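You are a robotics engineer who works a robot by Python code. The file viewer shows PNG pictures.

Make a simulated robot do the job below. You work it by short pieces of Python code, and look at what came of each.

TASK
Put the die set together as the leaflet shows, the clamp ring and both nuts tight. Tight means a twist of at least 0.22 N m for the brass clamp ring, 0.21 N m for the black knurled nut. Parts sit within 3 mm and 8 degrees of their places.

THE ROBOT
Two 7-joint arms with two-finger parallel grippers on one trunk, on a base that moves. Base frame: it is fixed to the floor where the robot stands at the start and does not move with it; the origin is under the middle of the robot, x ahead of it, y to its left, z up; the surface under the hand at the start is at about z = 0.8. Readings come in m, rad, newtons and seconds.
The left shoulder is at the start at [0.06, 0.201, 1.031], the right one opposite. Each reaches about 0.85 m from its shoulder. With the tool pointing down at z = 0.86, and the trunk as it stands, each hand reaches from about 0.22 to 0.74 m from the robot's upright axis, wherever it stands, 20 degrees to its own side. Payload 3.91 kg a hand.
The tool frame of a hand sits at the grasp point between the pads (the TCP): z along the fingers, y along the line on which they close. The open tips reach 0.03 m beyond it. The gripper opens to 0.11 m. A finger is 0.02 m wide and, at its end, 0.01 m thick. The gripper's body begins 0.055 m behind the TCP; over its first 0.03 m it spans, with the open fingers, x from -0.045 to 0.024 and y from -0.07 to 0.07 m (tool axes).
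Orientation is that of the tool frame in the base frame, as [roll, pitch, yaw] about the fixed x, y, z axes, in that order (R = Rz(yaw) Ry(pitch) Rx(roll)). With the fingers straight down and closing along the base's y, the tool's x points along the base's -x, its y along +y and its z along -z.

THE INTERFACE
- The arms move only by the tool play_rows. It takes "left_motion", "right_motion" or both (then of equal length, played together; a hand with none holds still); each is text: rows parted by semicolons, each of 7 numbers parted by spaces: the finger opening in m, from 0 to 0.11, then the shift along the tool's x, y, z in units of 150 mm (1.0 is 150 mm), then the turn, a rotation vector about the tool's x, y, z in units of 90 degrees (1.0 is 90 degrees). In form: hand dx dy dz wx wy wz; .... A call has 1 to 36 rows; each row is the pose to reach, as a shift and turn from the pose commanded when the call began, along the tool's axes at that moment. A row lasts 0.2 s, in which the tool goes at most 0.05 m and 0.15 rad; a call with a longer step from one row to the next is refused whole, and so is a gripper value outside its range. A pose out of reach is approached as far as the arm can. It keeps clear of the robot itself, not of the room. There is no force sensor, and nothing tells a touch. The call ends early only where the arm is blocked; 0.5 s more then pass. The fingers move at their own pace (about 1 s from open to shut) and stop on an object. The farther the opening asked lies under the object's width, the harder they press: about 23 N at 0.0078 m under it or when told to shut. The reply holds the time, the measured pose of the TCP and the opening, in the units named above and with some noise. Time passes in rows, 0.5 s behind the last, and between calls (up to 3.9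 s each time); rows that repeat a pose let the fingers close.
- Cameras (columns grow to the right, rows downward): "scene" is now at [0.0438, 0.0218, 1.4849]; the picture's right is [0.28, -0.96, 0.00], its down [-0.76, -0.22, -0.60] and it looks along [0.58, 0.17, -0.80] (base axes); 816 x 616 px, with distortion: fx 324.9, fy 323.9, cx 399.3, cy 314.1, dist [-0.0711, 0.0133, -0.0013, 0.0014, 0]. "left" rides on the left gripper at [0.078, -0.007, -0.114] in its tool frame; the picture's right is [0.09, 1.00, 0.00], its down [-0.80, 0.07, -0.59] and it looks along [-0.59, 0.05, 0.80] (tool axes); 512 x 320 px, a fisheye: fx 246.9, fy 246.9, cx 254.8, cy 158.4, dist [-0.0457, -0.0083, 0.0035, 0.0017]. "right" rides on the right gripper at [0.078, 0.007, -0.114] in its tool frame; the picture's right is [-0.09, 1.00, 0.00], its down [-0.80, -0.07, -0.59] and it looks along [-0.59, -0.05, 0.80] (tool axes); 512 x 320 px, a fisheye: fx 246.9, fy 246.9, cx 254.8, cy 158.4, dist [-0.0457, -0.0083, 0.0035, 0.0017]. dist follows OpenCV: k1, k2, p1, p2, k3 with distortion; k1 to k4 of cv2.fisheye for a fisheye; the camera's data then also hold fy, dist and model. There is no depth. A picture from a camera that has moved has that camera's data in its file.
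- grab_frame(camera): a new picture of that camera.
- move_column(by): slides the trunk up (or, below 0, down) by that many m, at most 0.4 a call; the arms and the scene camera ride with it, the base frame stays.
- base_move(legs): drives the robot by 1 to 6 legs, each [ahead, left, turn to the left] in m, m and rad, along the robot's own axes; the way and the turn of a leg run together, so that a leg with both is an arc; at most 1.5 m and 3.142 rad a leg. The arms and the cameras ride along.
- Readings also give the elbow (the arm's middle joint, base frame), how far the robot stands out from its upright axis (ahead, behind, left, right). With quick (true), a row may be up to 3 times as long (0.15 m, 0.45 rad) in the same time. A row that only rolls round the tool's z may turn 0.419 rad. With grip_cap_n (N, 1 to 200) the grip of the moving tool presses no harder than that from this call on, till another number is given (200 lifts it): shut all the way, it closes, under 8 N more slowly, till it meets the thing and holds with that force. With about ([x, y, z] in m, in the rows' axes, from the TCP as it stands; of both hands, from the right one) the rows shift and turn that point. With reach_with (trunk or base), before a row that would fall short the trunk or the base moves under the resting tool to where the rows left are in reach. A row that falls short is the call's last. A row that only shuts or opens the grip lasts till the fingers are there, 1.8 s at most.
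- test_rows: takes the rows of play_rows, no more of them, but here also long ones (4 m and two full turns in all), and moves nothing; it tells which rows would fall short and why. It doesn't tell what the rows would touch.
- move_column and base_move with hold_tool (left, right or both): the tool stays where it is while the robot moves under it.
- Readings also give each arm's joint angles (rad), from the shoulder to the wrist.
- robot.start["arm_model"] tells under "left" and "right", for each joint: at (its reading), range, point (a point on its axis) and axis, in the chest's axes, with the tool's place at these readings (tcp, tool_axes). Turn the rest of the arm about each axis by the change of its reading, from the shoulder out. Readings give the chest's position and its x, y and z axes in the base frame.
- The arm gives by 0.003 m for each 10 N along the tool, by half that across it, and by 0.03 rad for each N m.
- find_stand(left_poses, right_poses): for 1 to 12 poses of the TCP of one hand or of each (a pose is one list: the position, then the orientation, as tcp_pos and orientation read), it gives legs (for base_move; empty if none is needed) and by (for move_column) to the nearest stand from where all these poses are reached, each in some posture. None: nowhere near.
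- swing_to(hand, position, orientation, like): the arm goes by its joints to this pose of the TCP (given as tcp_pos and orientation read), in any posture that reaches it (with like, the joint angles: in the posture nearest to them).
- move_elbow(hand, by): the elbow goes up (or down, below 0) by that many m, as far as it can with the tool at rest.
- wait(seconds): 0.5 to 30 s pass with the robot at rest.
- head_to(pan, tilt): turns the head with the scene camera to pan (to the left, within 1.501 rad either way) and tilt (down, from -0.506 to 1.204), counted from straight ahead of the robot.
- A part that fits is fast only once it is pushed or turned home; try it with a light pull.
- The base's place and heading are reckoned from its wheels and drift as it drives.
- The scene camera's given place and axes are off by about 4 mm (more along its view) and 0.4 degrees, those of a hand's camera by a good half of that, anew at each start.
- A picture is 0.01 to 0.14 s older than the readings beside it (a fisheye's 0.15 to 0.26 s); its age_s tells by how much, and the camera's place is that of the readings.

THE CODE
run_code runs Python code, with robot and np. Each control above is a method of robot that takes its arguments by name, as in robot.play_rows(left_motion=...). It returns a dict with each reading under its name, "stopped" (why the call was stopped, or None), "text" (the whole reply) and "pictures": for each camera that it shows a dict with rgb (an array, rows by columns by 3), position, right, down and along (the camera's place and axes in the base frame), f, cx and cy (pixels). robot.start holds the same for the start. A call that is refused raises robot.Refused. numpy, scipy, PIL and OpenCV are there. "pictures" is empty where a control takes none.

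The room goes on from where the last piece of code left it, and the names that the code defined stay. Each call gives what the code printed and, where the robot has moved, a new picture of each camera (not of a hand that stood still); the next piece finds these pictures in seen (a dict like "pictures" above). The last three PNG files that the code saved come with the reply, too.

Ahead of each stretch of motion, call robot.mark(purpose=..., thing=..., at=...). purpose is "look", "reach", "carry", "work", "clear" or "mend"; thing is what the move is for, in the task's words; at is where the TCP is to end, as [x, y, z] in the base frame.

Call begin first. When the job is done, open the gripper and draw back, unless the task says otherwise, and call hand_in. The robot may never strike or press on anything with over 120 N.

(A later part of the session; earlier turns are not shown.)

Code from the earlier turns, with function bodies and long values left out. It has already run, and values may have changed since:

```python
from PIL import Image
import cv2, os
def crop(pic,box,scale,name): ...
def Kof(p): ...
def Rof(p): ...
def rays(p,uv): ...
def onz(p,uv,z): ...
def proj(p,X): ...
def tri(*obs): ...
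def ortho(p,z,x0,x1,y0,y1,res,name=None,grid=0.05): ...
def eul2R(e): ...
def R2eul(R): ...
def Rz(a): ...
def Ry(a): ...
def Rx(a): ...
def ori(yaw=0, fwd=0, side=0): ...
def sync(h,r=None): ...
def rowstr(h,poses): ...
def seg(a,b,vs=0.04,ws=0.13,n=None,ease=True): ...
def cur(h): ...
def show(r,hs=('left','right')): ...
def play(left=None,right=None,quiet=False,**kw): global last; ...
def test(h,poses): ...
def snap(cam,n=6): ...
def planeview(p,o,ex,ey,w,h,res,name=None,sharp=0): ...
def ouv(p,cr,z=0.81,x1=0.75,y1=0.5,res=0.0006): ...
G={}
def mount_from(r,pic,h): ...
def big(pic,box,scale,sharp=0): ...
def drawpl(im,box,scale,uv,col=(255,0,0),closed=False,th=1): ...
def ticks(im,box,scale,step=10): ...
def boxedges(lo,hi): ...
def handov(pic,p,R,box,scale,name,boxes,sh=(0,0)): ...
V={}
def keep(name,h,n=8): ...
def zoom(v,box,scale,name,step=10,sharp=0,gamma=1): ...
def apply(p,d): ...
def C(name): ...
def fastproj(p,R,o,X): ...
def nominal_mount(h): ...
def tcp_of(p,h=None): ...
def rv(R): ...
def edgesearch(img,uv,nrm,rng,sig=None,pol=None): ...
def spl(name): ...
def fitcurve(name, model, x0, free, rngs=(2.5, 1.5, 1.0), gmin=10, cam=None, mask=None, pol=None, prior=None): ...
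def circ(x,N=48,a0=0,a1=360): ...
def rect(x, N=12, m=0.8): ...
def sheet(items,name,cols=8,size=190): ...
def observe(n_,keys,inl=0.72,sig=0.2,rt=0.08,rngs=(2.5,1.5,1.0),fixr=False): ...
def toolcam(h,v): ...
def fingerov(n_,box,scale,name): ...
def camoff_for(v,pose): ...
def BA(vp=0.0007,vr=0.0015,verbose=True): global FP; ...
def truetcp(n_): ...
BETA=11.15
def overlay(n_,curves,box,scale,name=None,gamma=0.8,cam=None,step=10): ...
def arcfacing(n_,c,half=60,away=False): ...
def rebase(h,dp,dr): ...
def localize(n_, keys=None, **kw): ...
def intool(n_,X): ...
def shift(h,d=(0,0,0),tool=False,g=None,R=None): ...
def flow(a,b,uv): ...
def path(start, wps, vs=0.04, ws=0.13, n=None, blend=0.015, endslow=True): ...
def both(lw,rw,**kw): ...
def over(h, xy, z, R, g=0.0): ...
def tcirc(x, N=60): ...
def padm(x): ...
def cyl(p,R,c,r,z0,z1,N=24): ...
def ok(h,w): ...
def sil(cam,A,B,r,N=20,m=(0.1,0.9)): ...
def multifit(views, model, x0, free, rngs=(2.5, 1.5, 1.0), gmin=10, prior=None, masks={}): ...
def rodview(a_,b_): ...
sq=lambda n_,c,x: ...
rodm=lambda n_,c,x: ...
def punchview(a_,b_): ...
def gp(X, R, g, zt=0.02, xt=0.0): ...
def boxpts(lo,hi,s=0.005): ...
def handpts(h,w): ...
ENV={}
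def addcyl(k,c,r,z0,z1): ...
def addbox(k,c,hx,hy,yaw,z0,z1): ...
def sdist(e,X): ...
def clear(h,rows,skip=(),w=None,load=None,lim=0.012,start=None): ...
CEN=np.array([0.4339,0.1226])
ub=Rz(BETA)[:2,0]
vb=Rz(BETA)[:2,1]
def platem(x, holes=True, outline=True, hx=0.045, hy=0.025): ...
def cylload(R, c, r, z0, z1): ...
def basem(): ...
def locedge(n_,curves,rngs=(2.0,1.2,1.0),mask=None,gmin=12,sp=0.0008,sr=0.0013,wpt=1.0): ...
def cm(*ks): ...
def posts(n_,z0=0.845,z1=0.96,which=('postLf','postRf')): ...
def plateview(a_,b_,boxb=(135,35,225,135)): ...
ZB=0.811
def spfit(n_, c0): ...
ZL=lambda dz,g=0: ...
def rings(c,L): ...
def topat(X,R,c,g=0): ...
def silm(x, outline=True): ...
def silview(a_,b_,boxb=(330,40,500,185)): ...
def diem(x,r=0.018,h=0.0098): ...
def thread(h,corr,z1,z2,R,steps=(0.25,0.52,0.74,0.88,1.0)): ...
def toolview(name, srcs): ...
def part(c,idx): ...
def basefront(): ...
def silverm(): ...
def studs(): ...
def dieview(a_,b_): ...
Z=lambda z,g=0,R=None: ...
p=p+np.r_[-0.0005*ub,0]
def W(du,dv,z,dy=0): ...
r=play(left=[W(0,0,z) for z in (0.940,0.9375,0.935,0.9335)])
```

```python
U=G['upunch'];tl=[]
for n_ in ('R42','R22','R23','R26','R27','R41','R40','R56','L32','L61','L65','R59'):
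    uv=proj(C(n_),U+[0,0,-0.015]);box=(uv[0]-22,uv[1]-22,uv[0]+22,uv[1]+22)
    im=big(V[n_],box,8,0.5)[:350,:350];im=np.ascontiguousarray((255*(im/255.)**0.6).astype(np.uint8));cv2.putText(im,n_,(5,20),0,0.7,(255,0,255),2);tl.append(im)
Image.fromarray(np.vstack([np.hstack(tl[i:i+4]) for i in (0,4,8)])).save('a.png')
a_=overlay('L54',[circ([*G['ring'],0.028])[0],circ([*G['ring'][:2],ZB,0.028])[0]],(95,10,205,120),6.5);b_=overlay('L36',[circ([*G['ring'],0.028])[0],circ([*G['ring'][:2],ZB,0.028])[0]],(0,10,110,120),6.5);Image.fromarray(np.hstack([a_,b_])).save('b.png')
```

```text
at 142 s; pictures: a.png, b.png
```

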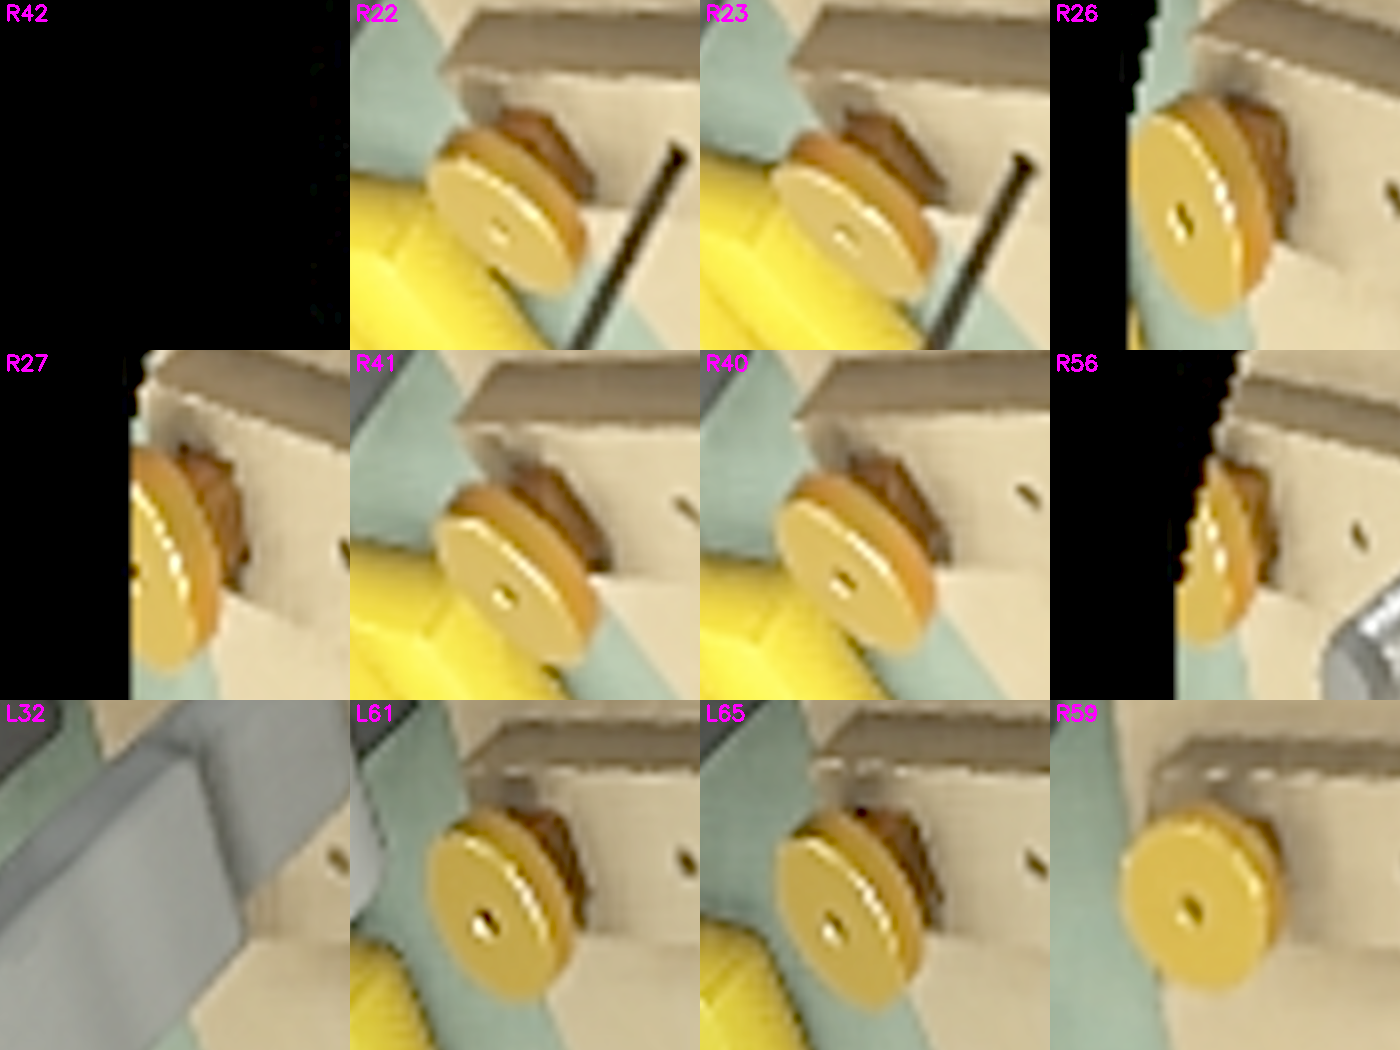

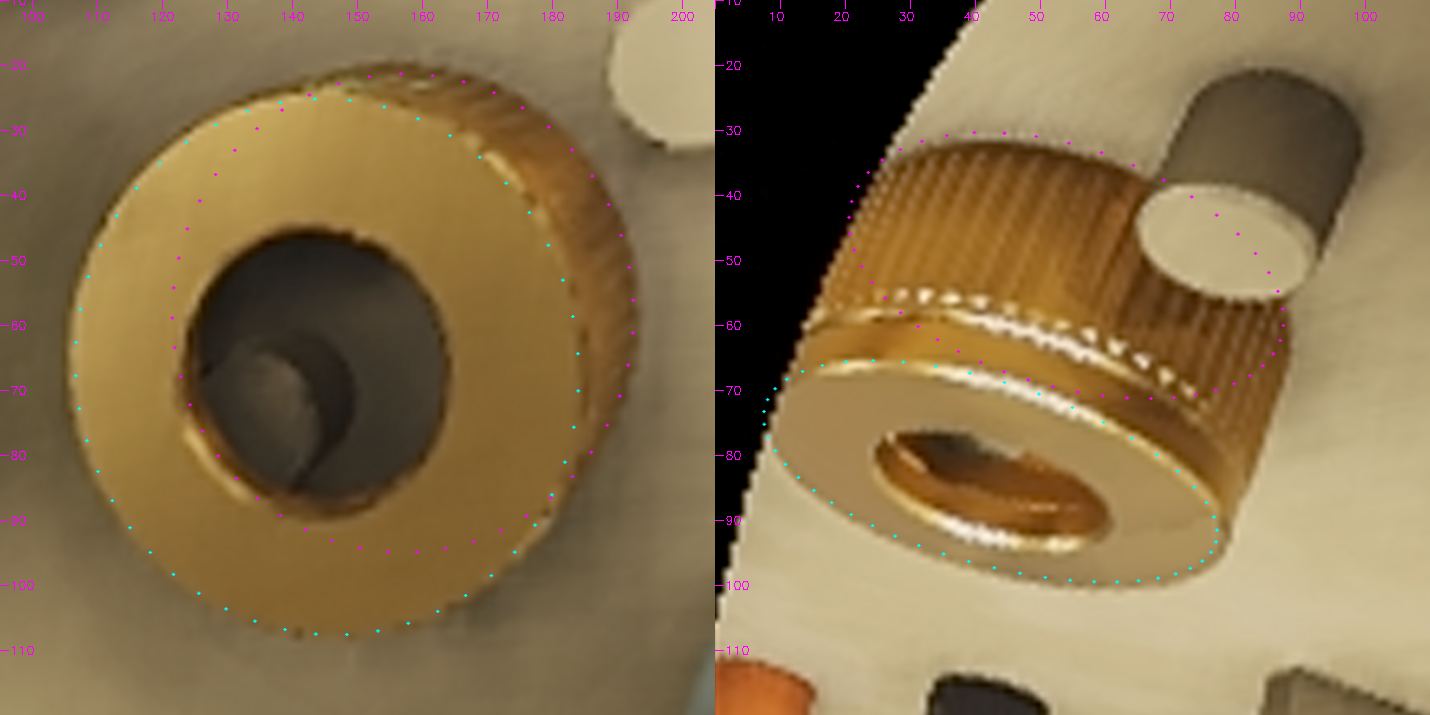

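```python
for k,v in V.items():
    if 'tcp' in v and v['tcp'] is not None:
        print(k,np.round(v['position'],3),end=' | ')
    else: print(k,end=' | ')
print()
for k,v in ENV.items(): print(k,v)
r=robot.grab_frame(camera='scene'); 
pic=r['pictures']['scene']
zoom(pic,(230,130,630,400),3,'a.png',step=20)
```

```text
S0 | S2 | R0 [ 0.298 -0.03   1.266] | L0 | L1 [0.254 0.292 1.258] | L2 [0.362 0.285 1.164] | R2 [ 0.487 -0.108  1.135] | L3 [0.486 0.269 1.015] | R3 [ 0.49  -0.061  1.042] | S3 | A1 | L4 [0.49  0.275 0.965] | R4 [ 0.494 -0.059  0.984] | L5 [0.503 0.248 0.966] | R5 [ 0.494 -0.058  0.984] | L6 [0.505 0.248 0.965] | R6 [ 0.493 -0.058  0.985] | L7 [0.368 0.158 0.998] | R7 [ 0.442 -0.081  1.068] | L8 [0.368 0.161 0.985] | L9 [0.366 0.161 0.984] | R9 [ 0.442 -0.081  1.067] | S9 | L10 [0.366 0.161 0.983] | L11 [0.391 0.156 0.991] | R11 [ 0.442 -0.081  1.067] | S11 | L12 [0.364 0.163 1.081] | R12 [ 0.442 -0.081  1.066] | S12 | L13 [0.308 0.288 1.105] | R13 [0.39  0.119 1.02 ] | R14 [0.39  0.12  1.003] | R15 [0.39  0.12  0.995] | R16 [0.391 0.12  0.994] | R17 [0.391 0.121 0.997] | L17 [0.307 0.287 1.105] | R18 [0.389 0.123 1.02 ] | L18 [0.307 0.287 1.105] | R19 [0.39  0.122 1.015] | R20 [ 0.5   -0.097  0.987] | R21 [ 0.5   -0.097  0.986] | R22 [0.323 0.109 1.02 ] | L22 [0.308 0.286 1.105] | R23 [0.323 0.11  0.998] | R24 [ 0.519 -0.168  0.991] | R25 [ 0.52  -0.168  0.989] | R26 [0.368 0.083 1.029] | L26 [0.308 0.286 1.105] | R27 [0.368 0.083 1.014] | L27 [0.308 0.286 1.105] | R28 [0.367 0.083 1.009] | R29 [ 0.397 -0.073  1.094] | L29 [0.311 0.33  1.02 ] | S29 | L30 [0.313 0.33  0.988] | L31 [0.313 0.329 0.988] | L32 [0.36  0.1   1.101] | R32 [ 0.396 -0.073  1.095] | L33 [0.359 0.101 1.079] | R33 [ 0.396 -0.073  1.095] | L34 [0.36  0.101 1.02 ] | R34 [ 0.395 -0.073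  1.096] | L35 [0.379 0.436 0.931] | R35 [ 0.435 -0.026  0.999] | L36 [0.407 0.431 0.881] | R36 [ 0.436 -0.025  0.956] | R37 [ 0.436 -0.025  0.957] | L37 [0.407 0.431 0.881] | R38 [0.358 0.117 1.068] | L38 [0.289 0.401 1.017] | R39 [0.358 0.115 1.047] | L39 [0.289 0.401 1.017] | R40 [0.358 0.115 1.017] | L40 [0.289 0.401 1.017] | R41 [0.358 0.115 1.002] | L41 [0.288 0.401 1.017] | R42 [ 0.449 -0.101  0.932] | L42 [0.329 0.313 1.06 ] | R43 [ 0.464 -0.078  0.882] | L43 [0.329 0.314 1.026] | R44 [ 0.466 -0.08   0.882] | L44 [0.328 0.314 0.906] | R45 [ 0.371 -0.077  1.06 ] | L45 [0.601 0.477 1.014] | R46 [ 0.372 -0.077  1.026] | L46 [0.604 0.478 0.967] | R47 [ 0.372 -0.078  0.906] | L47 [0.604 0.479 0.967] | L48 [0.571 0.438 1.079] | L49 [0.413 0.197 1.137] | R49 [ 0.403 -0.098  1.115] | L50 [0.412 0.198 1.11 ] | R50 [ 0.403 -0.098  1.115] | L51 [0.413 0.198 1.024] | R51 [ 0.402 -0.098  1.115] | L52 [0.474 0.368 1.006] | R52 [ 0.44  -0.254  1.02 ] | L53 [0.473 0.367 0.974] | R53 [ 0.441 -0.255  0.982] | L54 [0.473 0.368 0.974] | R54 [ 0.44  -0.254  0.982] | R55 [0.352 0.155 1.161] | L55 [0.422 0.366 1.103] | R56 [0.352 0.154 1.068] | L56 [0.422 0.366 1.103] | R57 [ 0.558 -0.125  1.015] | R58 [ 0.56  -0.124  0.982] | R59 [0.374 0.027 1.161] | L59 [0.422 0.366 1.103] | R60 [0.376 0.027 1.065] | TL | L61 [0.358 0.1   1.077] | R61 [ 0.392 -0.092  1.113] | L62 [0.359 0.101 1.066] | R62 [ 0.392 -0.092  1.113] | L63 [0.359 0.101 1.06 ] | R63 [ 0.392 -0.092  1.113] | L64 [0.357 0.099 1.058] | R64 [ 0.392 -0.092  1.113] | L65 [0.357 0.099 1.052] | R65 [ 0.392 -0.092  1.114] | 
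board ('b', array([0.55, 0.14]), (0.3, 0.6, 11.15), 0.7, 0.812)
base ('b', array([0.4339, 0.1226]), (0.055, 0.099, 11.15), 0.812, 0.836)
postL ('c', array([0.4202, 0.1936]), 0.008, 0.836, 0.967)
postLs ('c', array([0.4202, 0.1936]), 0.005, 0.967, 0.983)
postR ('c', array([0.4482, 0.0518]), 0.008, 0.836, 0.967)
postRs ('c', array([0.4482, 0.0518]), 0.005, 0.967, 0.983)
dowF ('c', array([0.4673, 0.129 ]), 0.004, 0.836, 0.87)
dowN ('c', array([0.4007, 0.1159]), 0.004, 0.836, 0.87)
rod ('c', array([0.4339, 0.1226]), 0.002, 0.836, 0.914)
lpunch ('b', array([0.4339, 0.1226]), (0.009, 0.009, 11.15), 0.84, 0.898)
flange ('c', array([0.4339, 0.1226]), 0.02, 0.836, 0.852)
ring ('c', array([0.4832, 0.2903]), 0.028, 0.812, np.float64(0.8330782698644544))
bushL ('c', array([0.4119, 0.2913]), 0.0165, 0.812, np.float64(0.8351568672962564))
nutL ('c', array([0.3379, 0.4086]), 0.015, 0.812, np.float64(0.8256668746965441))
nutR ('c', array([0.5931, 0.1141]), 0.015, 0.812, np.float64(0.8256518300925989))
upunch ('c', array([ 0.5933, -0.1721]), 0.02, 0.812, 0.8555)
bushR ('c', array([ 0.712, -0.119]), 0.0165, 0.812, 0.836)
rack ('b', array([ 0.5812, -0.109 ]), (0.02, 0.085, 11.15), 0.812, 0.83)
top ('b', array([0.6715, 0.1593]), (0.031, 0.1, 11.15), 0.812, 0.838)
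printer ('b', array([ 0.55, -0.34]), (0.06, 0.075, 11.15), 0.8, 0.91)
bplate ('b', array([0.4339, 0.1226]), (0.045, 0.025, 11.15), 0.853, 0.861)
spL ('c', array([0.42  , 0.1932]), 0.017, 0.836, 0.881)
spR ('c', array([0.4478, 0.052 ]), 0.017, 0.836, 0.881)
silver ('b', array([0.4339, 0.1226]), (0.029, 0.1, 11.15), 0.881, 0.8965)
boss ('c', array([0.4339, 0.1226]), 0.0225, 0.8965, 0.907)
spL2 ('c', array([0.42  , 0.1932]), 0.017, 0.8965, 0.9415)
spR2 ('c', array([0.4478, 0.052 ]), 0.017, 0.8965, 0.9415)
at 142 s; pictures: a.png
```

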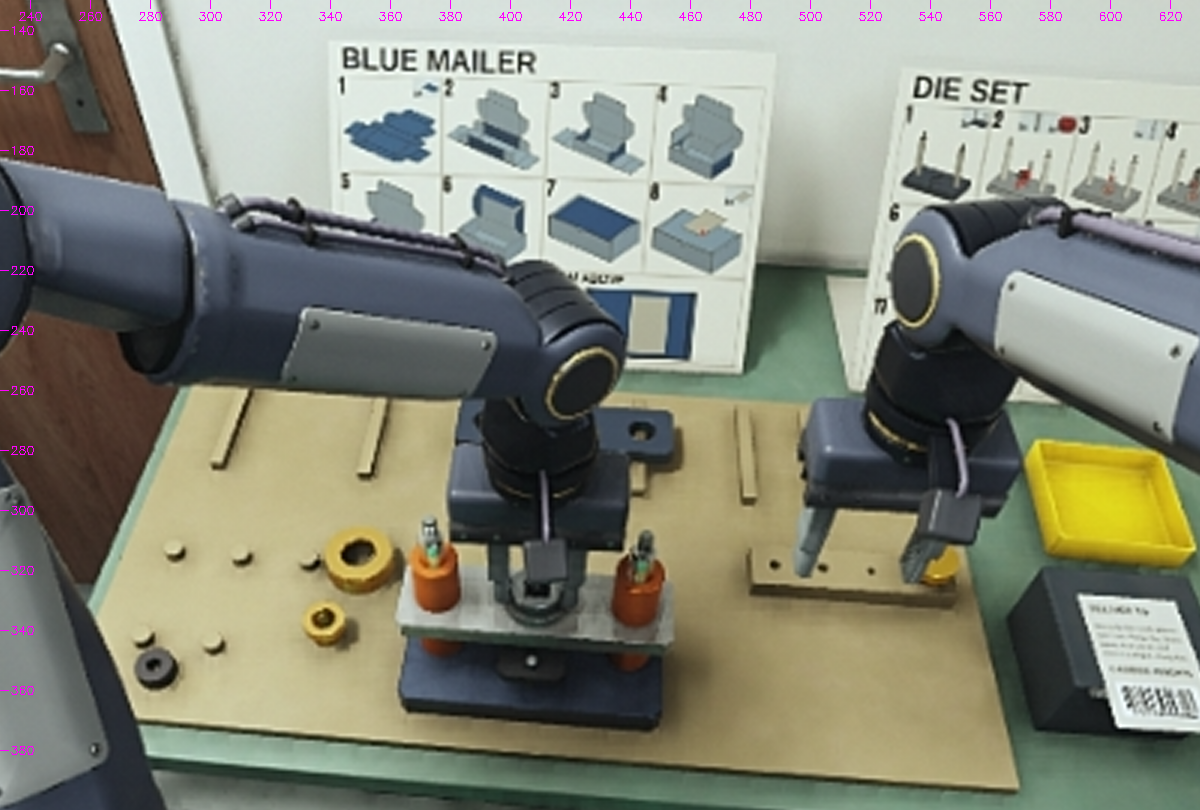

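```python
def crop(n_,X,half=30,scale=7):
    uv=proj(C(n_),np.array(X));b=(int(uv[0]-half),int(uv[1]-half),int(uv[0]+half),int(uv[1]+half))
    im=big(V[n_],b,scale);im=np.ascontiguousarray((255*(im/255.)**0.8).astype(np.uint8));ticks(im,b,scale,10);cv2.putText(im,n_,(20,im.shape[0]-10),0,0.7,(255,0,0),2);return im
def montage(ims,cols,name):
    ims=list(ims)
    while len(ims)%cols: ims.append(np.zeros_like(ims[0]))
    Image.fromarray(np.vstack([np.hstack(ims[i:i+cols]) for i in range(0,len(ims),cols)])).save(name)
X=np.array([0.5933,-0.1721,0.84]);L=[]
for k in V:
    if k[0] in 'RL' and 'tcp' in V[k]:
        c=C(k);uv=proj(c,X);d=X-np.array(c['position']);
        if 10<uv[0]<502 and 10<uv[1]<310: L.append((k,np.round(uv),round(np.linalg.norm(d),3),round(np.degrees(np.arcsin(-d[2]/np.linalg.norm(d))))))
print(L)
```

```text
[('R0', array([201., 155.]), np.float64(0.539), 52), ('L1', array([ 70., 153.]), np.float64(0.71), 36), ('L2', array([ 79., 183.]), np.float64(0.605), 32), ('R2', array([192.,  51.]), np.float64(0.32), 67), ('L3', array([ 67., 234.]), np.float64(0.485), 21), ('R3', array([131., 112.]), np.float64(0.255), 53), ('L4', array([ 56., 256.]), np.float64(0.473), 15), ('R4', array([102., 140.]), np.float64(0.211), 44), ('L5', array([ 54., 251.]), np.float64(0.448), 16), ('R5', array([101., 140.]), np.float64(0.211), 44), ('L6', array([ 54., 249.]), np.float64(0.445), 16), ('R6', array([101., 140.]), np.float64(0.212), 43), ('L7', array([144., 274.]), np.float64(0.427), 22), ('R7', array([160., 139.]), np.float64(0.291), 52), ('L8', array([142., 280.]), np.float64(0.424), 20), ('L9', array([142., 281.]), np.float64(0.424), 20), ('R9', array([160., 138.]), np.float64(0.29), 52), ('L10', array([142., 281.]), np.float64(0.425), 20), ('R11', array([160., 138.]),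 np.float64(0.29), 52), ('L12', array([155., 236.]), np.float64(0.469), 31), ('R12', array([160., 138.]), np.float64(0.29), 52), ('L13', array([ 29., 167.]), np.float64(0.601), 26), ('R13', array([ 41., 179.]), np.float64(0.401), 27), ('R14', array([ 36., 186.]), np.float64(0.394), 25), ('R15', array([ 33., 190.]), np.float64(0.39), 24), ('R16', array([ 32., 190.]), np.float64(0.389), 23), ('R17', array([ 33., 189.]), np.float64(0.39), 24), ('L17', array([ 29., 167.]), np.float64(0.602), 26), ('R18', array([ 43., 180.]), np.float64(0.402), 27), ('L18', array([ 29., 167.]), np.float64(0.601), 26), ('R19', array([ 39., 182.]), np.float64(0.4), 26), ('R20', array([142., 135.]), np.float64(0.191), 51), ('R21', array([141., 135.]), np.float64(0.191), 50), ('R22', array([ 64., 212.]), np.float64(0.431), 25), ('L22', array([ 29., 167.]), np.float64(0.601), 26), ('R23', array([ 58., 221.]), np.float64(0.423), 22), ('R24', array([192., 103.]), np.float64(0.169), 63), ('R25', array([191., 101.]), np.float64(0.168), 63), ('R26', array([ 12., 113.]), np.float64(0.392), 29), ('L26', array([ 29., 167.]), np.float64(0.601), 26), ('L27', array([ 29., 167.]), np.float64(0.601), 26), ('R29', array([167., 157.]), np.float64(0.338), 49), ('L32', array([ 56., 134.]), np.float64(0.443), 36), ('R32', array([167., 156.]), np.float64(0.339), 49), ('L33', array([ 48., 142.]), np.float64(0.431), 34), ('R33', array([167., 157.]), np.float64(0.339), 49), ('L34', array([ 28., 164.]), np.float64(0.401), 27), ('R34', array([167., 156.]), np.float64(0.339), 49), ('R35', array([249., 231.]), np.float64(0.269), 37), ('R36', array([247., 264.]), np.float64(0.246), 28), ('R37', array([247., 263.]), np.float64(0.246), 29), ('R38', array([ 66., 176.]), np.float64(0.439), 31), ('L38', array([173., 121.]), np.float64(0.67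), 15), ('R39', array([ 60., 184.]), np.float64(0.427), 29), ('L39', array([173., 121.]), np.float64(0.671), 15), ('R40', array([ 52., 196.]), np.float64(0.415), 26), ('L40', array([173., 121.]), np.float64(0.671), 15), ('R41', array([ 46., 203.]), np.float64(0.407), 23), ('L41', array([173., 121.]), np.float64(0.671), 15), ('L42', array([220.,  98.]), np.float64(0.592), 22), ('L43', array([218., 112.]), np.float64(0.582), 19), ('L44', array([213., 162.]), np.float64(0.555), 7), ('L48', array([196., 288.]), np.float64(0.653), 21), ('L49', array([290., 230.]), np.float64(0.503), 36), ('R49', array([186., 145.]), np.float64(0.344), 53), ('L50', array([290., 241.]), np.float64(0.489), 33), ('R50', array([187., 145.]), np.float64(0.344), 53), ('L51', array([294., 279.]), np.float64(0.447), 24), ('R51', array([187., 145.]), np.float64(0.344), 53), ('L52', array([ 31., 228.]), np.float64(0.576), 17), ('R52', array([218., 188.]), np.float64(0.252), 46), ('L53', array([ 25., 240.]), np.float64(0.567), 14), ('R53', array([215., 217.]), np.float64(0.226), 39), ('L54', array([ 25., 240.]), np.float64(0.568), 14), ('R54', array([214., 216.]), np.float64(0.226), 39), ('R55', array([38., 75.]), np.float64(0.52), 38), ('L55', array([ 10., 148.]), np.float64(0.623), 25), ('R57', array([176.,  33.]), np.float64(0.186), 71), ('R58', array([158.,  40.]), np.float64(0.154), 67), ('R59', array([100., 112.]), np.float64(0.439), 47), ('L59', array([ 10., 148.]), np.float64(0.623), 25), ('R60', array([ 70., 142.]), np.float64(0.375), 38), ('L61', array([ 46., 143.]), np.float64(0.429), 33), ('R61', array([184., 153.]), np.float64(0.35), 52), ('L62', array([ 43., 145.]), np.float64(0.425), 32), ('R62', array([183., 153.]), np.float64(0.351), 52), ('L63', array([ 41., 148.]), np.float64(0.421), 31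), ('R63', array([183., 152.]), np.float64(0.351), 52), ('L64', array([ 39., 148.]), np.float64(0.42), 31), ('R64', array([183., 152.]), np.float64(0.351), 52), ('L65', array([ 37., 150.]), np.float64(0.416), 30), ('R65', array([183., 152.]), np.float64(0.351), 52)]
at 142 s; pictures: none, as the robot has not moved
```

```python
montage([crop(k,X,24,8) for k in ['R4','R20','R36','R37','R53','R54']],3,'a.png')
X2=np.array([0.4832,0.2903,0.825]);L=[]
for k in V:
    if k[0] in 'RL' and 'tcp' in V[k]:
        c=C(k);uv=proj(c,X2);d=X2-np.array(c['position']);
        if 10<uv[0]<502 and 10<uv[1]<310 and np.linalg.norm(d)<0.26: L.append((k,np.round(uv).tolist(),round(float(np.linalg.norm(d)),3),round(np.degrees(np.arcsin(-d[2]/np.linalg.norm(d))))))
print(L)
```

```text
[('L7', [444.0, 75.0], 0.244, 45), ('L8', [450.0, 81.0], 0.235, 43), ('L9', [451.0, 82.0], 0.234, 42), ('L10', [451.0, 82.0], 0.234, 42), ('L11', [444.0, 49.0], 0.232, 45), ('R15', [413.0, 147.0], 0.259, 41), ('R16', [414.0, 146.0], 0.257, 41), ('R17', [412.0, 145.0], 0.26, 42), ('L30', [171.0, 189.0], 0.236, 43), ('L31', [171.0, 189.0], 0.236, 43), ('L35', [89.0, 31.0], 0.207, 31), ('L36', [45.0, 73.0], 0.17, 20), ('L37', [45.0, 73.0], 0.17, 20), ('L44', [422.0, 70.0], 0.174, 28), ('L52', [163.0, 53.0], 0.196, 67), ('L53', [148.0, 63.0], 0.167, 63), ('L54', [147.0, 64.0], 0.167, 62)]
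at 142 s; pictures: a.png
```

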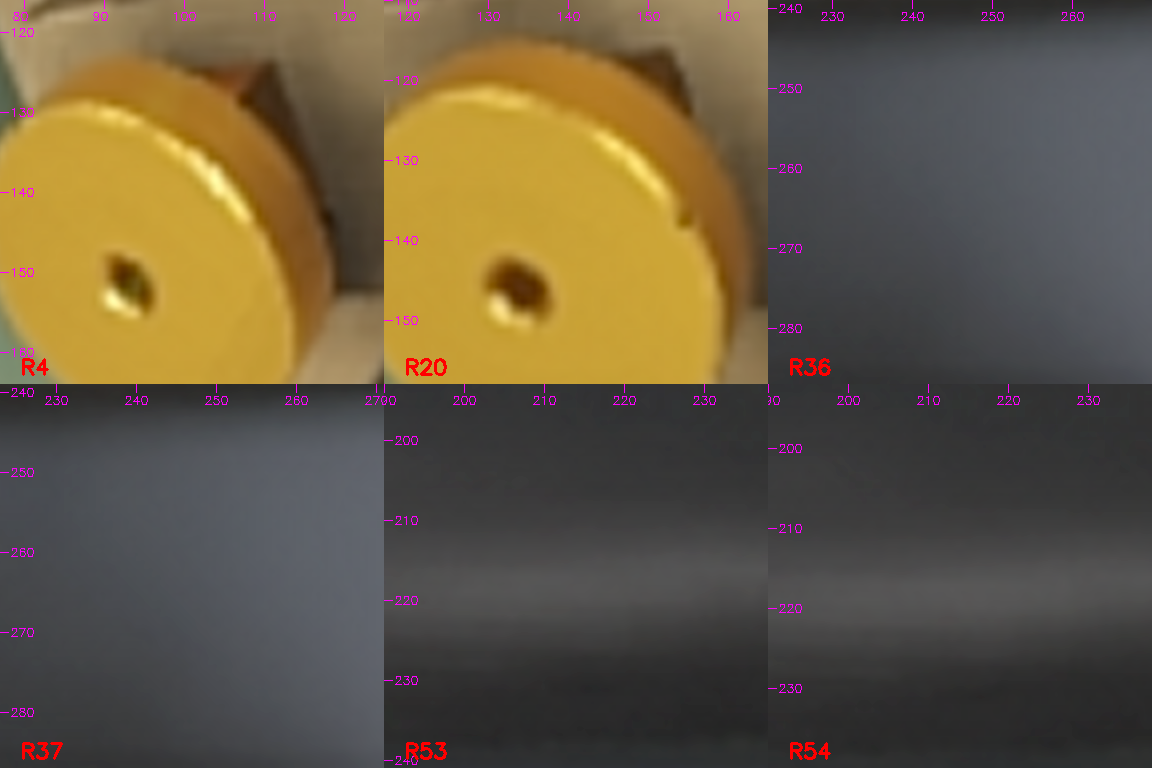

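```python
def cropo(n_,X,curves,half=30,scale=7):
    uv=proj(C(n_),np.array(X));b=(int(uv[0]-half),int(uv[1]-half),int(uv[0]+half),int(uv[1]+half))
    im=overlay(n_,curves,b,scale);cv2.putText(im,n_,(20,im.shape[0]-10),0,0.7,(255,0,0),2);return im
u=G['upunch']
cv=[circ([*u,0.02],40)[0],circ([u[0],u[1],u[2]-0.009,0.02],40)[0],rect([u[0],u[1],0.830,0.009,0.009,np.radians(BETA)],7,1)[0]]
montage([cropo(k,X,cv,36,7) for k in ['R4','R20','R13','R16','R19','R26']],3,'a.png')
montage([crop(k,X2,56,4.5) for k in ['L36','L44','L54','L31','L35','L10']],3,'b.png')
```

```text
Traceback (most recent call last):
  File "code103", line 6, in <module>
    montage([cropo(k,X,cv,36,7) for k in ['R4','R20','R13','R16','R19','R26']],3,'a.png')
    ~~~~~~~^^^^^^^^^^^^^^^^^^^^^^^^^^^^^^^^^^^^^^^^^^^^^^^^^^^^^^^^^^^^^^^^^^^^^^^^^^^^^^
  File "code101", line 7, in montage
    Image.fromarray(np.vstack([np.hstack(ims[i:i+cols]) for i in range(0,len(ims),cols)])).save(name)
                    ~~~~~~~~~^^^^^^^^^^^^^^^^^^^^^^^^^^^^^^^^^^^^^^^^^^^^^^^^^^^^^^^^^^^^
ValueError: all the input array dimensions except for the concatenation axis must match exactly, but along dimension 1, the array at index 0 has size 1512 and the array at index 1 has size 1498
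at 142 s; pictures: none, as the robot has not moved
```

```python
def cbox(n_,X,half):
    uv=np.round(proj(C(n_),np.array(X))).astype(int);return (int(uv[0]-half),int(uv[1]-half),int(uv[0]+half),int(uv[1]+half))
def cropo(n_,X,curves=(),half=30,scale=7):
    b=cbox(n_,X,half);im=overlay(n_,curves,b,scale);cv2.putText(im,n_,(20,im.shape[0]-10),0,0.7,(255,0,0),2);return im
def crop(n_,X,half=30,scale=7): return cropo(n_,X,(),half,scale)
montage([cropo(k,X,cv,36,7) for k in ['R4','R20','R13','R16','R19','R26']],3,'a.png')
montage([crop(k,X2,56,4.5) for k in ['L36','L44','L54','L31','L35','L10']],3,'b.png')
```

```text
at 142 s; pictures: a.png, b.png
```

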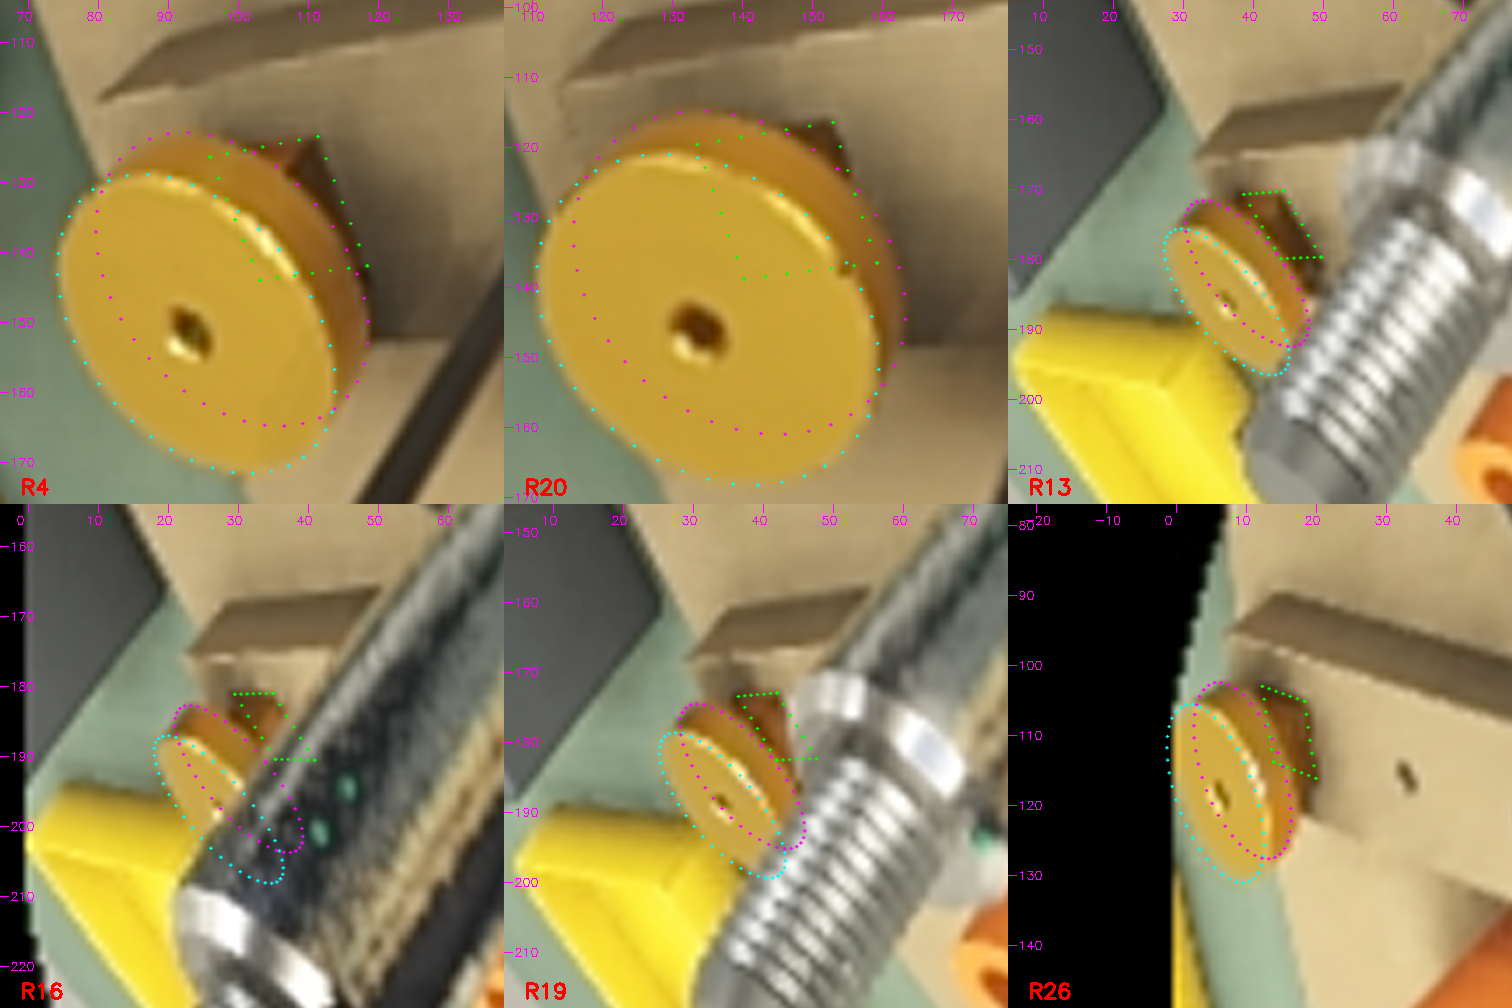

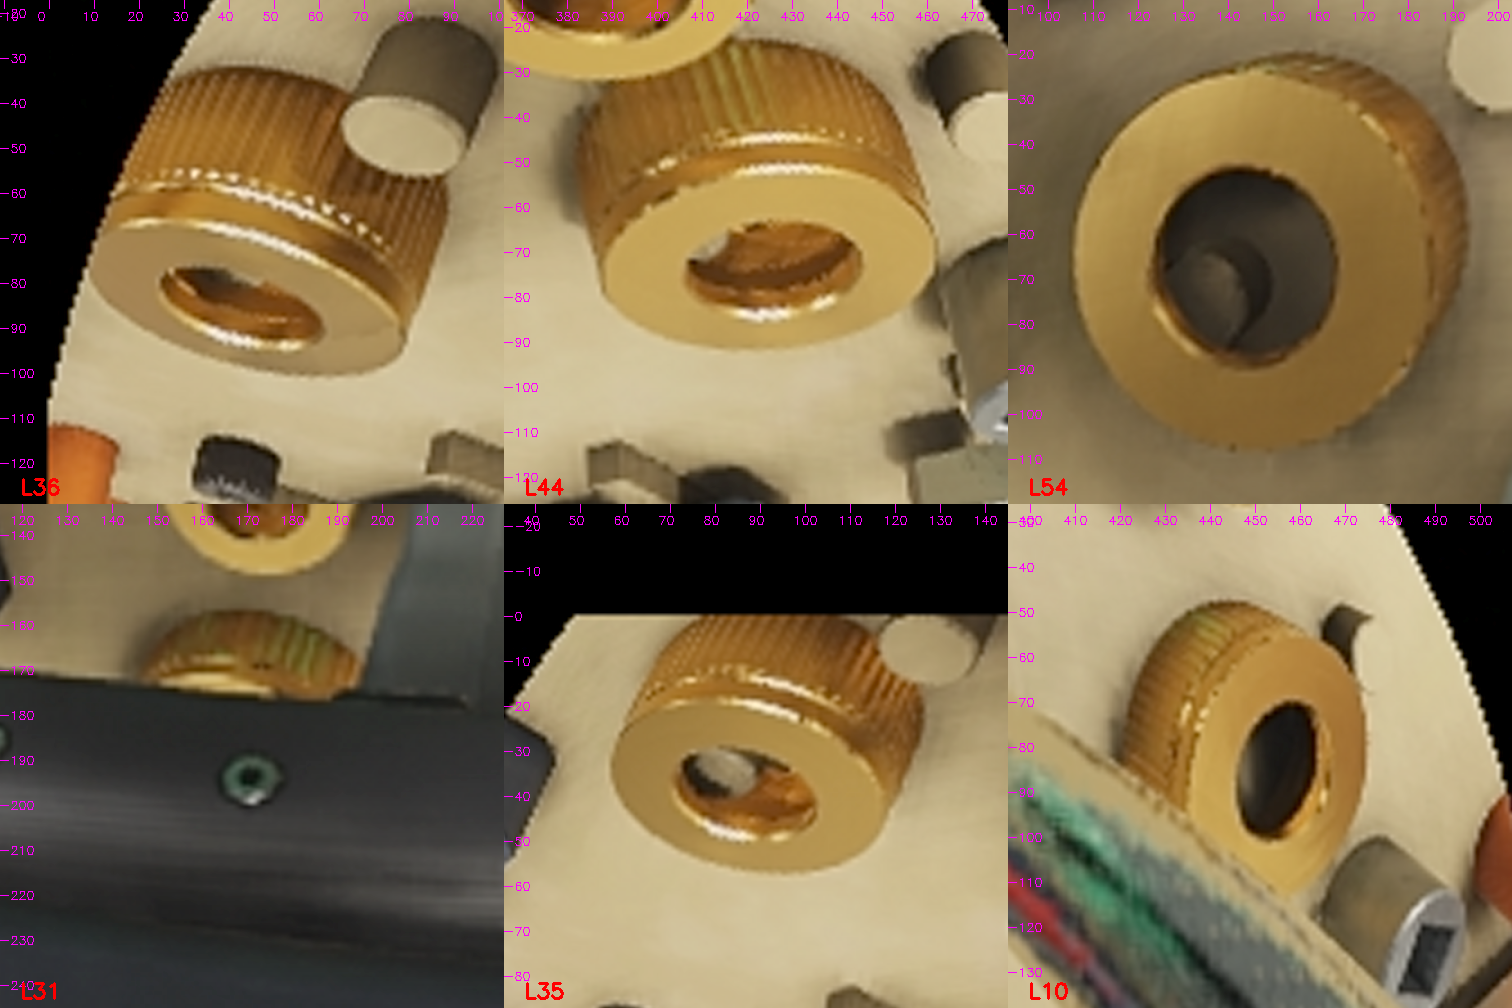

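```python
addcyl('die',CEN,0.018,0.888,0.915); addcyl('peg3',(0.476,0.335),0.008,0.812,0.83)
p,R0_,_=cur('left'); p1=p+[0.0005,0,0.0028]
Rr=ori(BETA+90); rg=G['ring']
wps=[(np.r_[p1[:2],0.975],R0_,0.05),(np.array([0.445,0.145,1.03]),ori(25),0.06),(np.array([0.478,0.262,1.03]),ori(85),0.075),(np.r_[rg[:2],0.97],Rr,0.075),(np.r_[rg[:2],0.885],Rr,0.075)]
rows=path((p1,R0_,0.048),wps,vs=0.045,ws=0.14,blend=0.02)
print(len(rows)); clear('left',rows,start=(p1,R0_,0.048),skip=('boss','die'))
clear('left',[(np.r_[rg[:2],0.848],Rr,0.075)],start=rows[-1])
ok('left',wps+[(np.r_[rg[:2],0.848],Rr,0.075)])
robot.mark(purpose='clear',thing='die insert',at=[float(p1[0]),float(p1[1]),0.975])
play(left=[(p1,R0_,0),(p1,R0_,0.048)])
robot.mark(purpose='reach',thing='brass clamp ring',at=[float(rg[0]),float(rg[1]),0.848])
r=play(left=rows)
keep('L66','left');keep('R66','right');keep('S66','scene')
print(r['left_joint angles'])
```

```text
16
left clearances: {}
left clearances: {('bushL', 'finger'): (np.float64(4.8), [0.483, 0.29, 0.864]), ('ring', 'finger'): (np.float64(10.6), [0.483, 0.29, 0.859]), ('board', 'finger'): (np.float64(6.0), [0.483, 0.29, 0.848])}
left t=142.5 pos [0.4331 0.1221 0.9372] err mm [ 0.5 -0.3  0.9] rot err deg [0.02 0.06 0.05] w 0.0482 q [ 0.03  0.54  0.42  1.83 -0.64  1.04  0.96]
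left t=146.1 pos [0.4844 0.2925 0.8859] err mm [1.2 2.2 0.9] rot err deg [-0.05  0.26 -0.05] w 0.0751 q [ 0.2   0.58  0.08  1.67 -0.5   0.91  1.94]
[0.204, 0.576, 0.077, 1.672, -0.503, 0.909, 1.941]
at 146 s; pictures: scene, left
```

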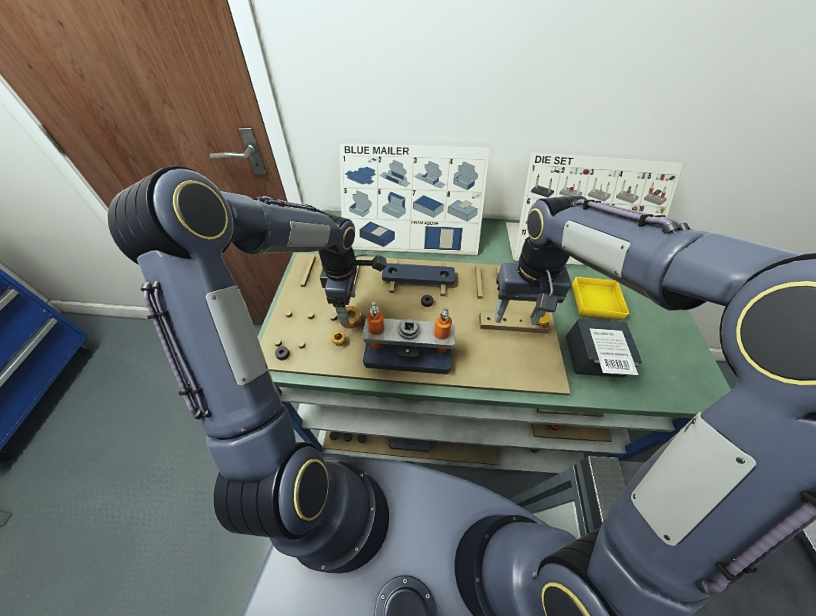

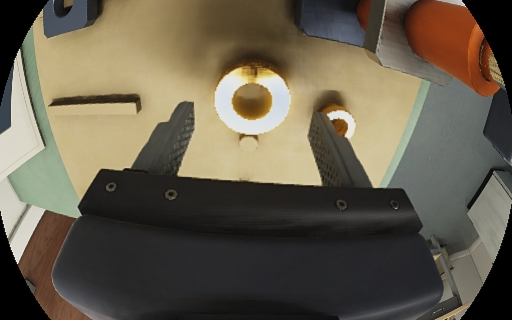

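```python
localize('L66',['ring','bushL'],inl=0.4)
f=fitcurve('L66',circ,[*G['ring'],0.028],[0,1]);print(f['x'],f['inl'],intool('L66',f['x'][:3]))
f=fitcurve('L66',circ,[*G['ring'],0.014],[0,1,3]);print(f['x'],f['inl'],intool('L66',f['x'][:3]))
overlay('L66',[circ([*G['ring'],0.028])[0],circ([*G['ring'],0.014])[0],circ([*G['ring'][:2],0.811,0.029])[0],circ([*G['bushL'],0.0165])[0],basem()[0],silverm()[0]],(170,0,430,170),5,'a.png')
locedge('R66',[basem(),silverm()]+studs())
overlay('R66',[silverm()[0],circ([*CEN,0.9065,0.0225])[0],circ([*CEN,0.915,0.018])[0],rect([*CEN,0.915,0.01,0.01,np.radians(11.7)])[0]],(405,55,485,130),14,'b.png',step=5)
zoom(V['S66'],(355,290,465,380),10,'c.png')
```

```text
L66 res px {'ring': 0.09, 'bushL': 1.6}
L66 true [0.4825 0.2927 0.8863] true-cmd mm [-0.66  2.36  1.27] deg [-0.02  0.31 -0.01]
[0.4833 0.2903 0.8331 0.028 ] 0.75 [ 0.0025 -0.0005  0.0532]
[0.4834 0.2902 0.8331 0.0147] 0.8333333333333334 [ 0.0027 -0.0007  0.0532]
R66 edges 158/344 true [ 0.4697 -0.0851  0.9993] true-cmd mm [-0.3  -0.05 -0.73] deg [-0.25  0.15  0.17]
at 146 s; pictures: a.png, b.png, c.png
```

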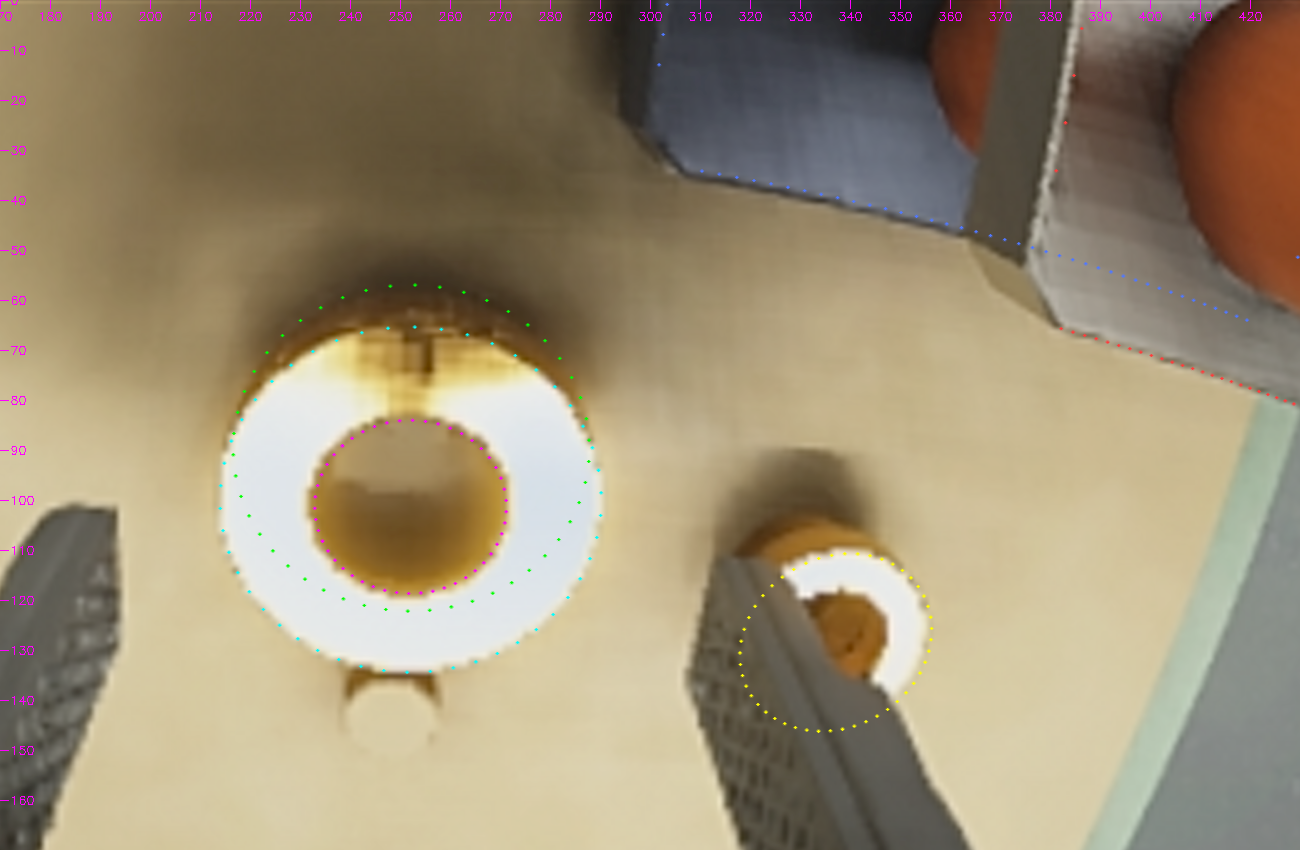

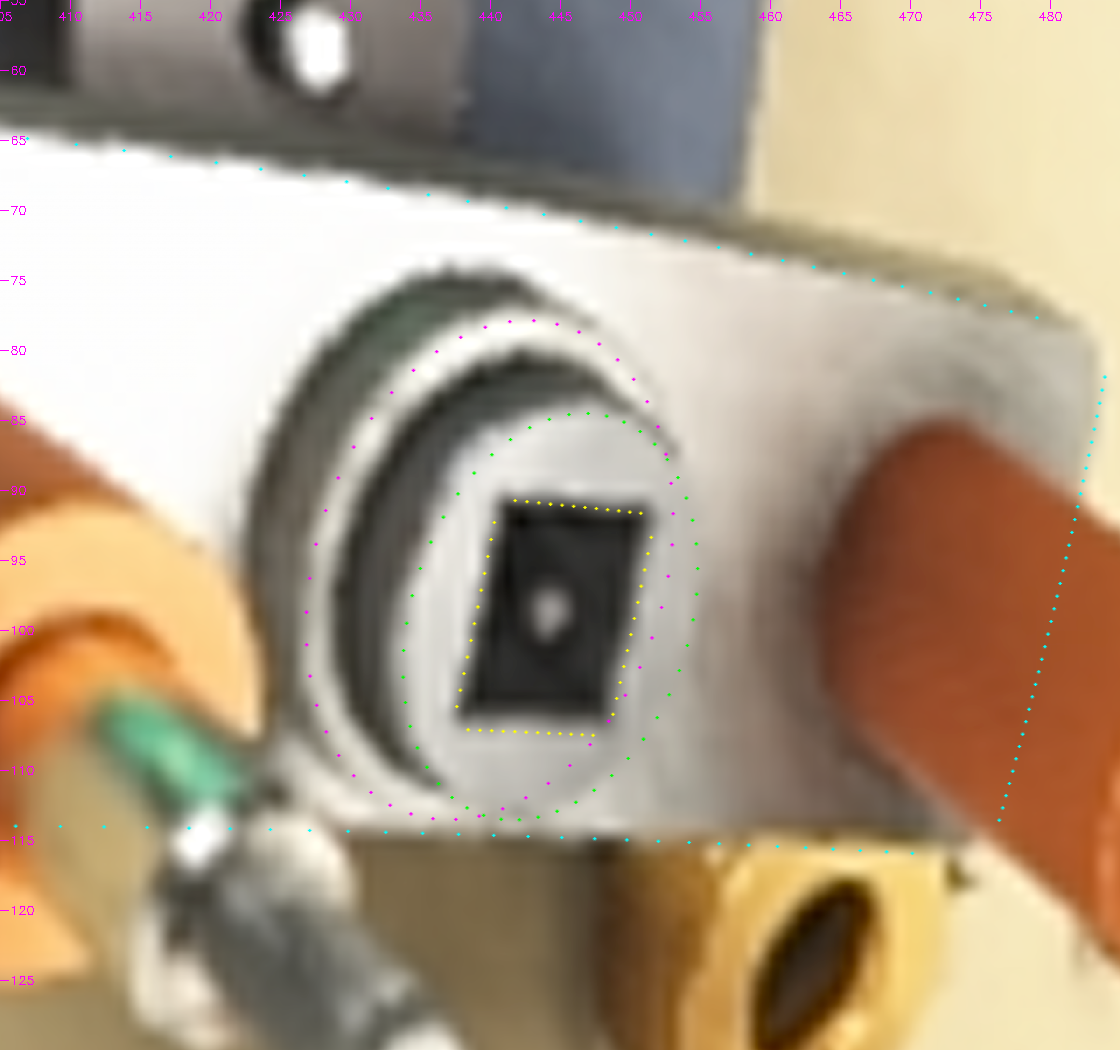

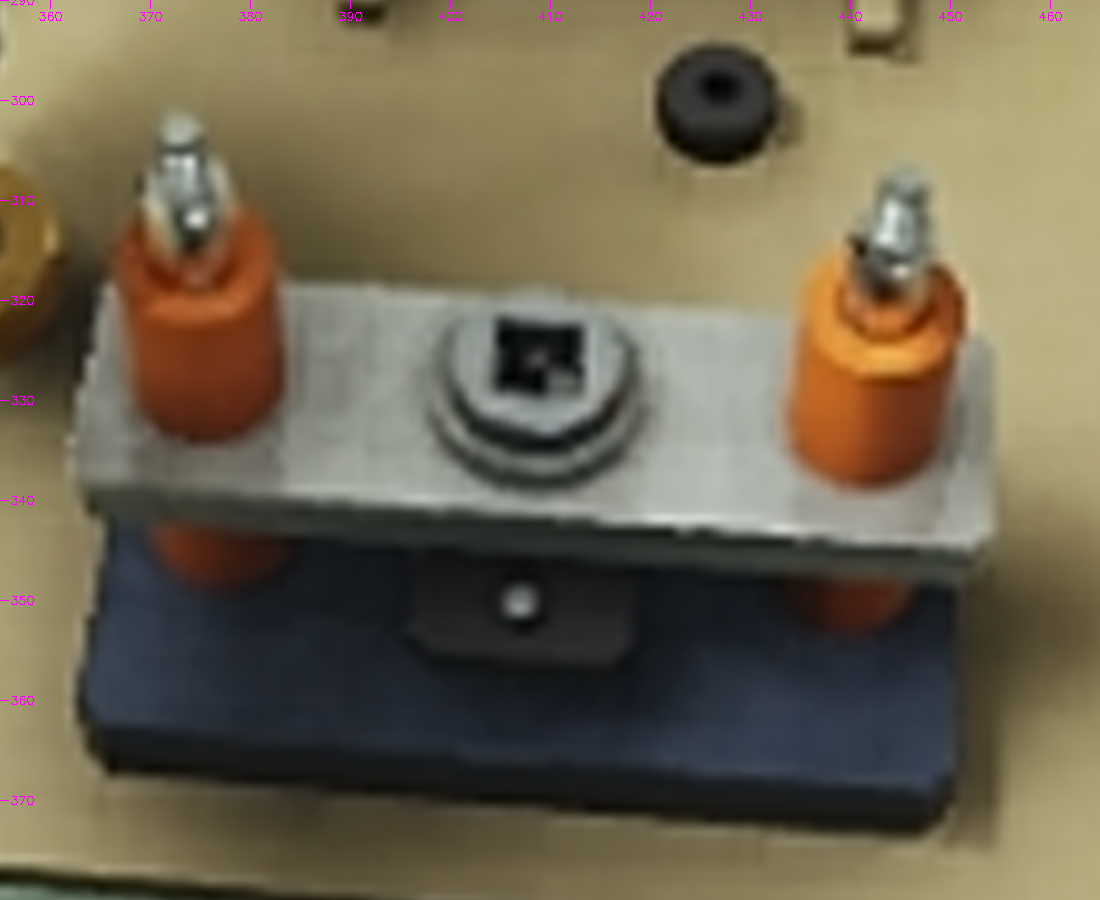

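```python
f=fitcurve('R66',lambda x:rect([x[0],x[1],x[2],x[3],x[3],x[4]],10,0.7),[*CEN,0.915,0.0095,np.radians(11.7)],[0,2,3,4]);print(f['x'],np.degrees(f['x'][4]),f['inl'])
tgt=np.r_[rg[:2]+[0.0006,-0.0014],0.848]
rows=path(cur('left'),[(tgt+[0,0,0.015],Rr,0.069),(tgt,Rr,0.069)],vs=0.025)
clear('left',rows)
r=play(left=rows);keep('L67','left')
localize('L67',['ring','bushL'],inl=0.4)
for rr in (0.028,0.0147):
    f=fitcurve('L67',circ,[*G['ring'],rr],[0,1]);print(f['x'],f['inl'],intool('L67',f['x'][:3]))
overlay('L67',[circ([*G['ring'],0.028])[0],circ([*G['ring'],0.0147])[0]],(170,40,350,190),7,'a.png')
```

```text
[0.4333 0.1226 0.9146 0.0098 0.2182] 12.502779646876245 1.0
left clearances: {('ring', 'finger'): (np.float64(7.2), [0.484, 0.289, 0.848]), ('bushL', 'finger'): (np.float64(7.4), [0.484, 0.289, 0.848]), ('board', 'finger'): (np.float64(6.0), [0.484, 0.289, 0.848])}
left t=147.0 pos [0.4834 0.2899 0.8479] err mm [-0.4  1.  -0.1] rot err deg [ 0.16  0.06 -0.1 ] w 0.0691 q [ 0.21  0.65  0.05  1.69 -0.53  0.81  1.96]
L67 res px {'ring': 0.14, 'bushL': 0.15}
L67 true [0.4829 0.2896 0.848 ] true-cmd mm [-0.92  0.68  0.04] deg [0.11 0.03 0.01]
[0.4831 0.2901 0.8331 0.028 ] 0.5208333333333334 [-0.0004 -0.0003  0.015 ]
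[0.483  0.29   0.8331 0.0147] 0.5625 [-0.0004 -0.0002  0.015 ]
at 147 s; pictures: scene, left, a.png
```

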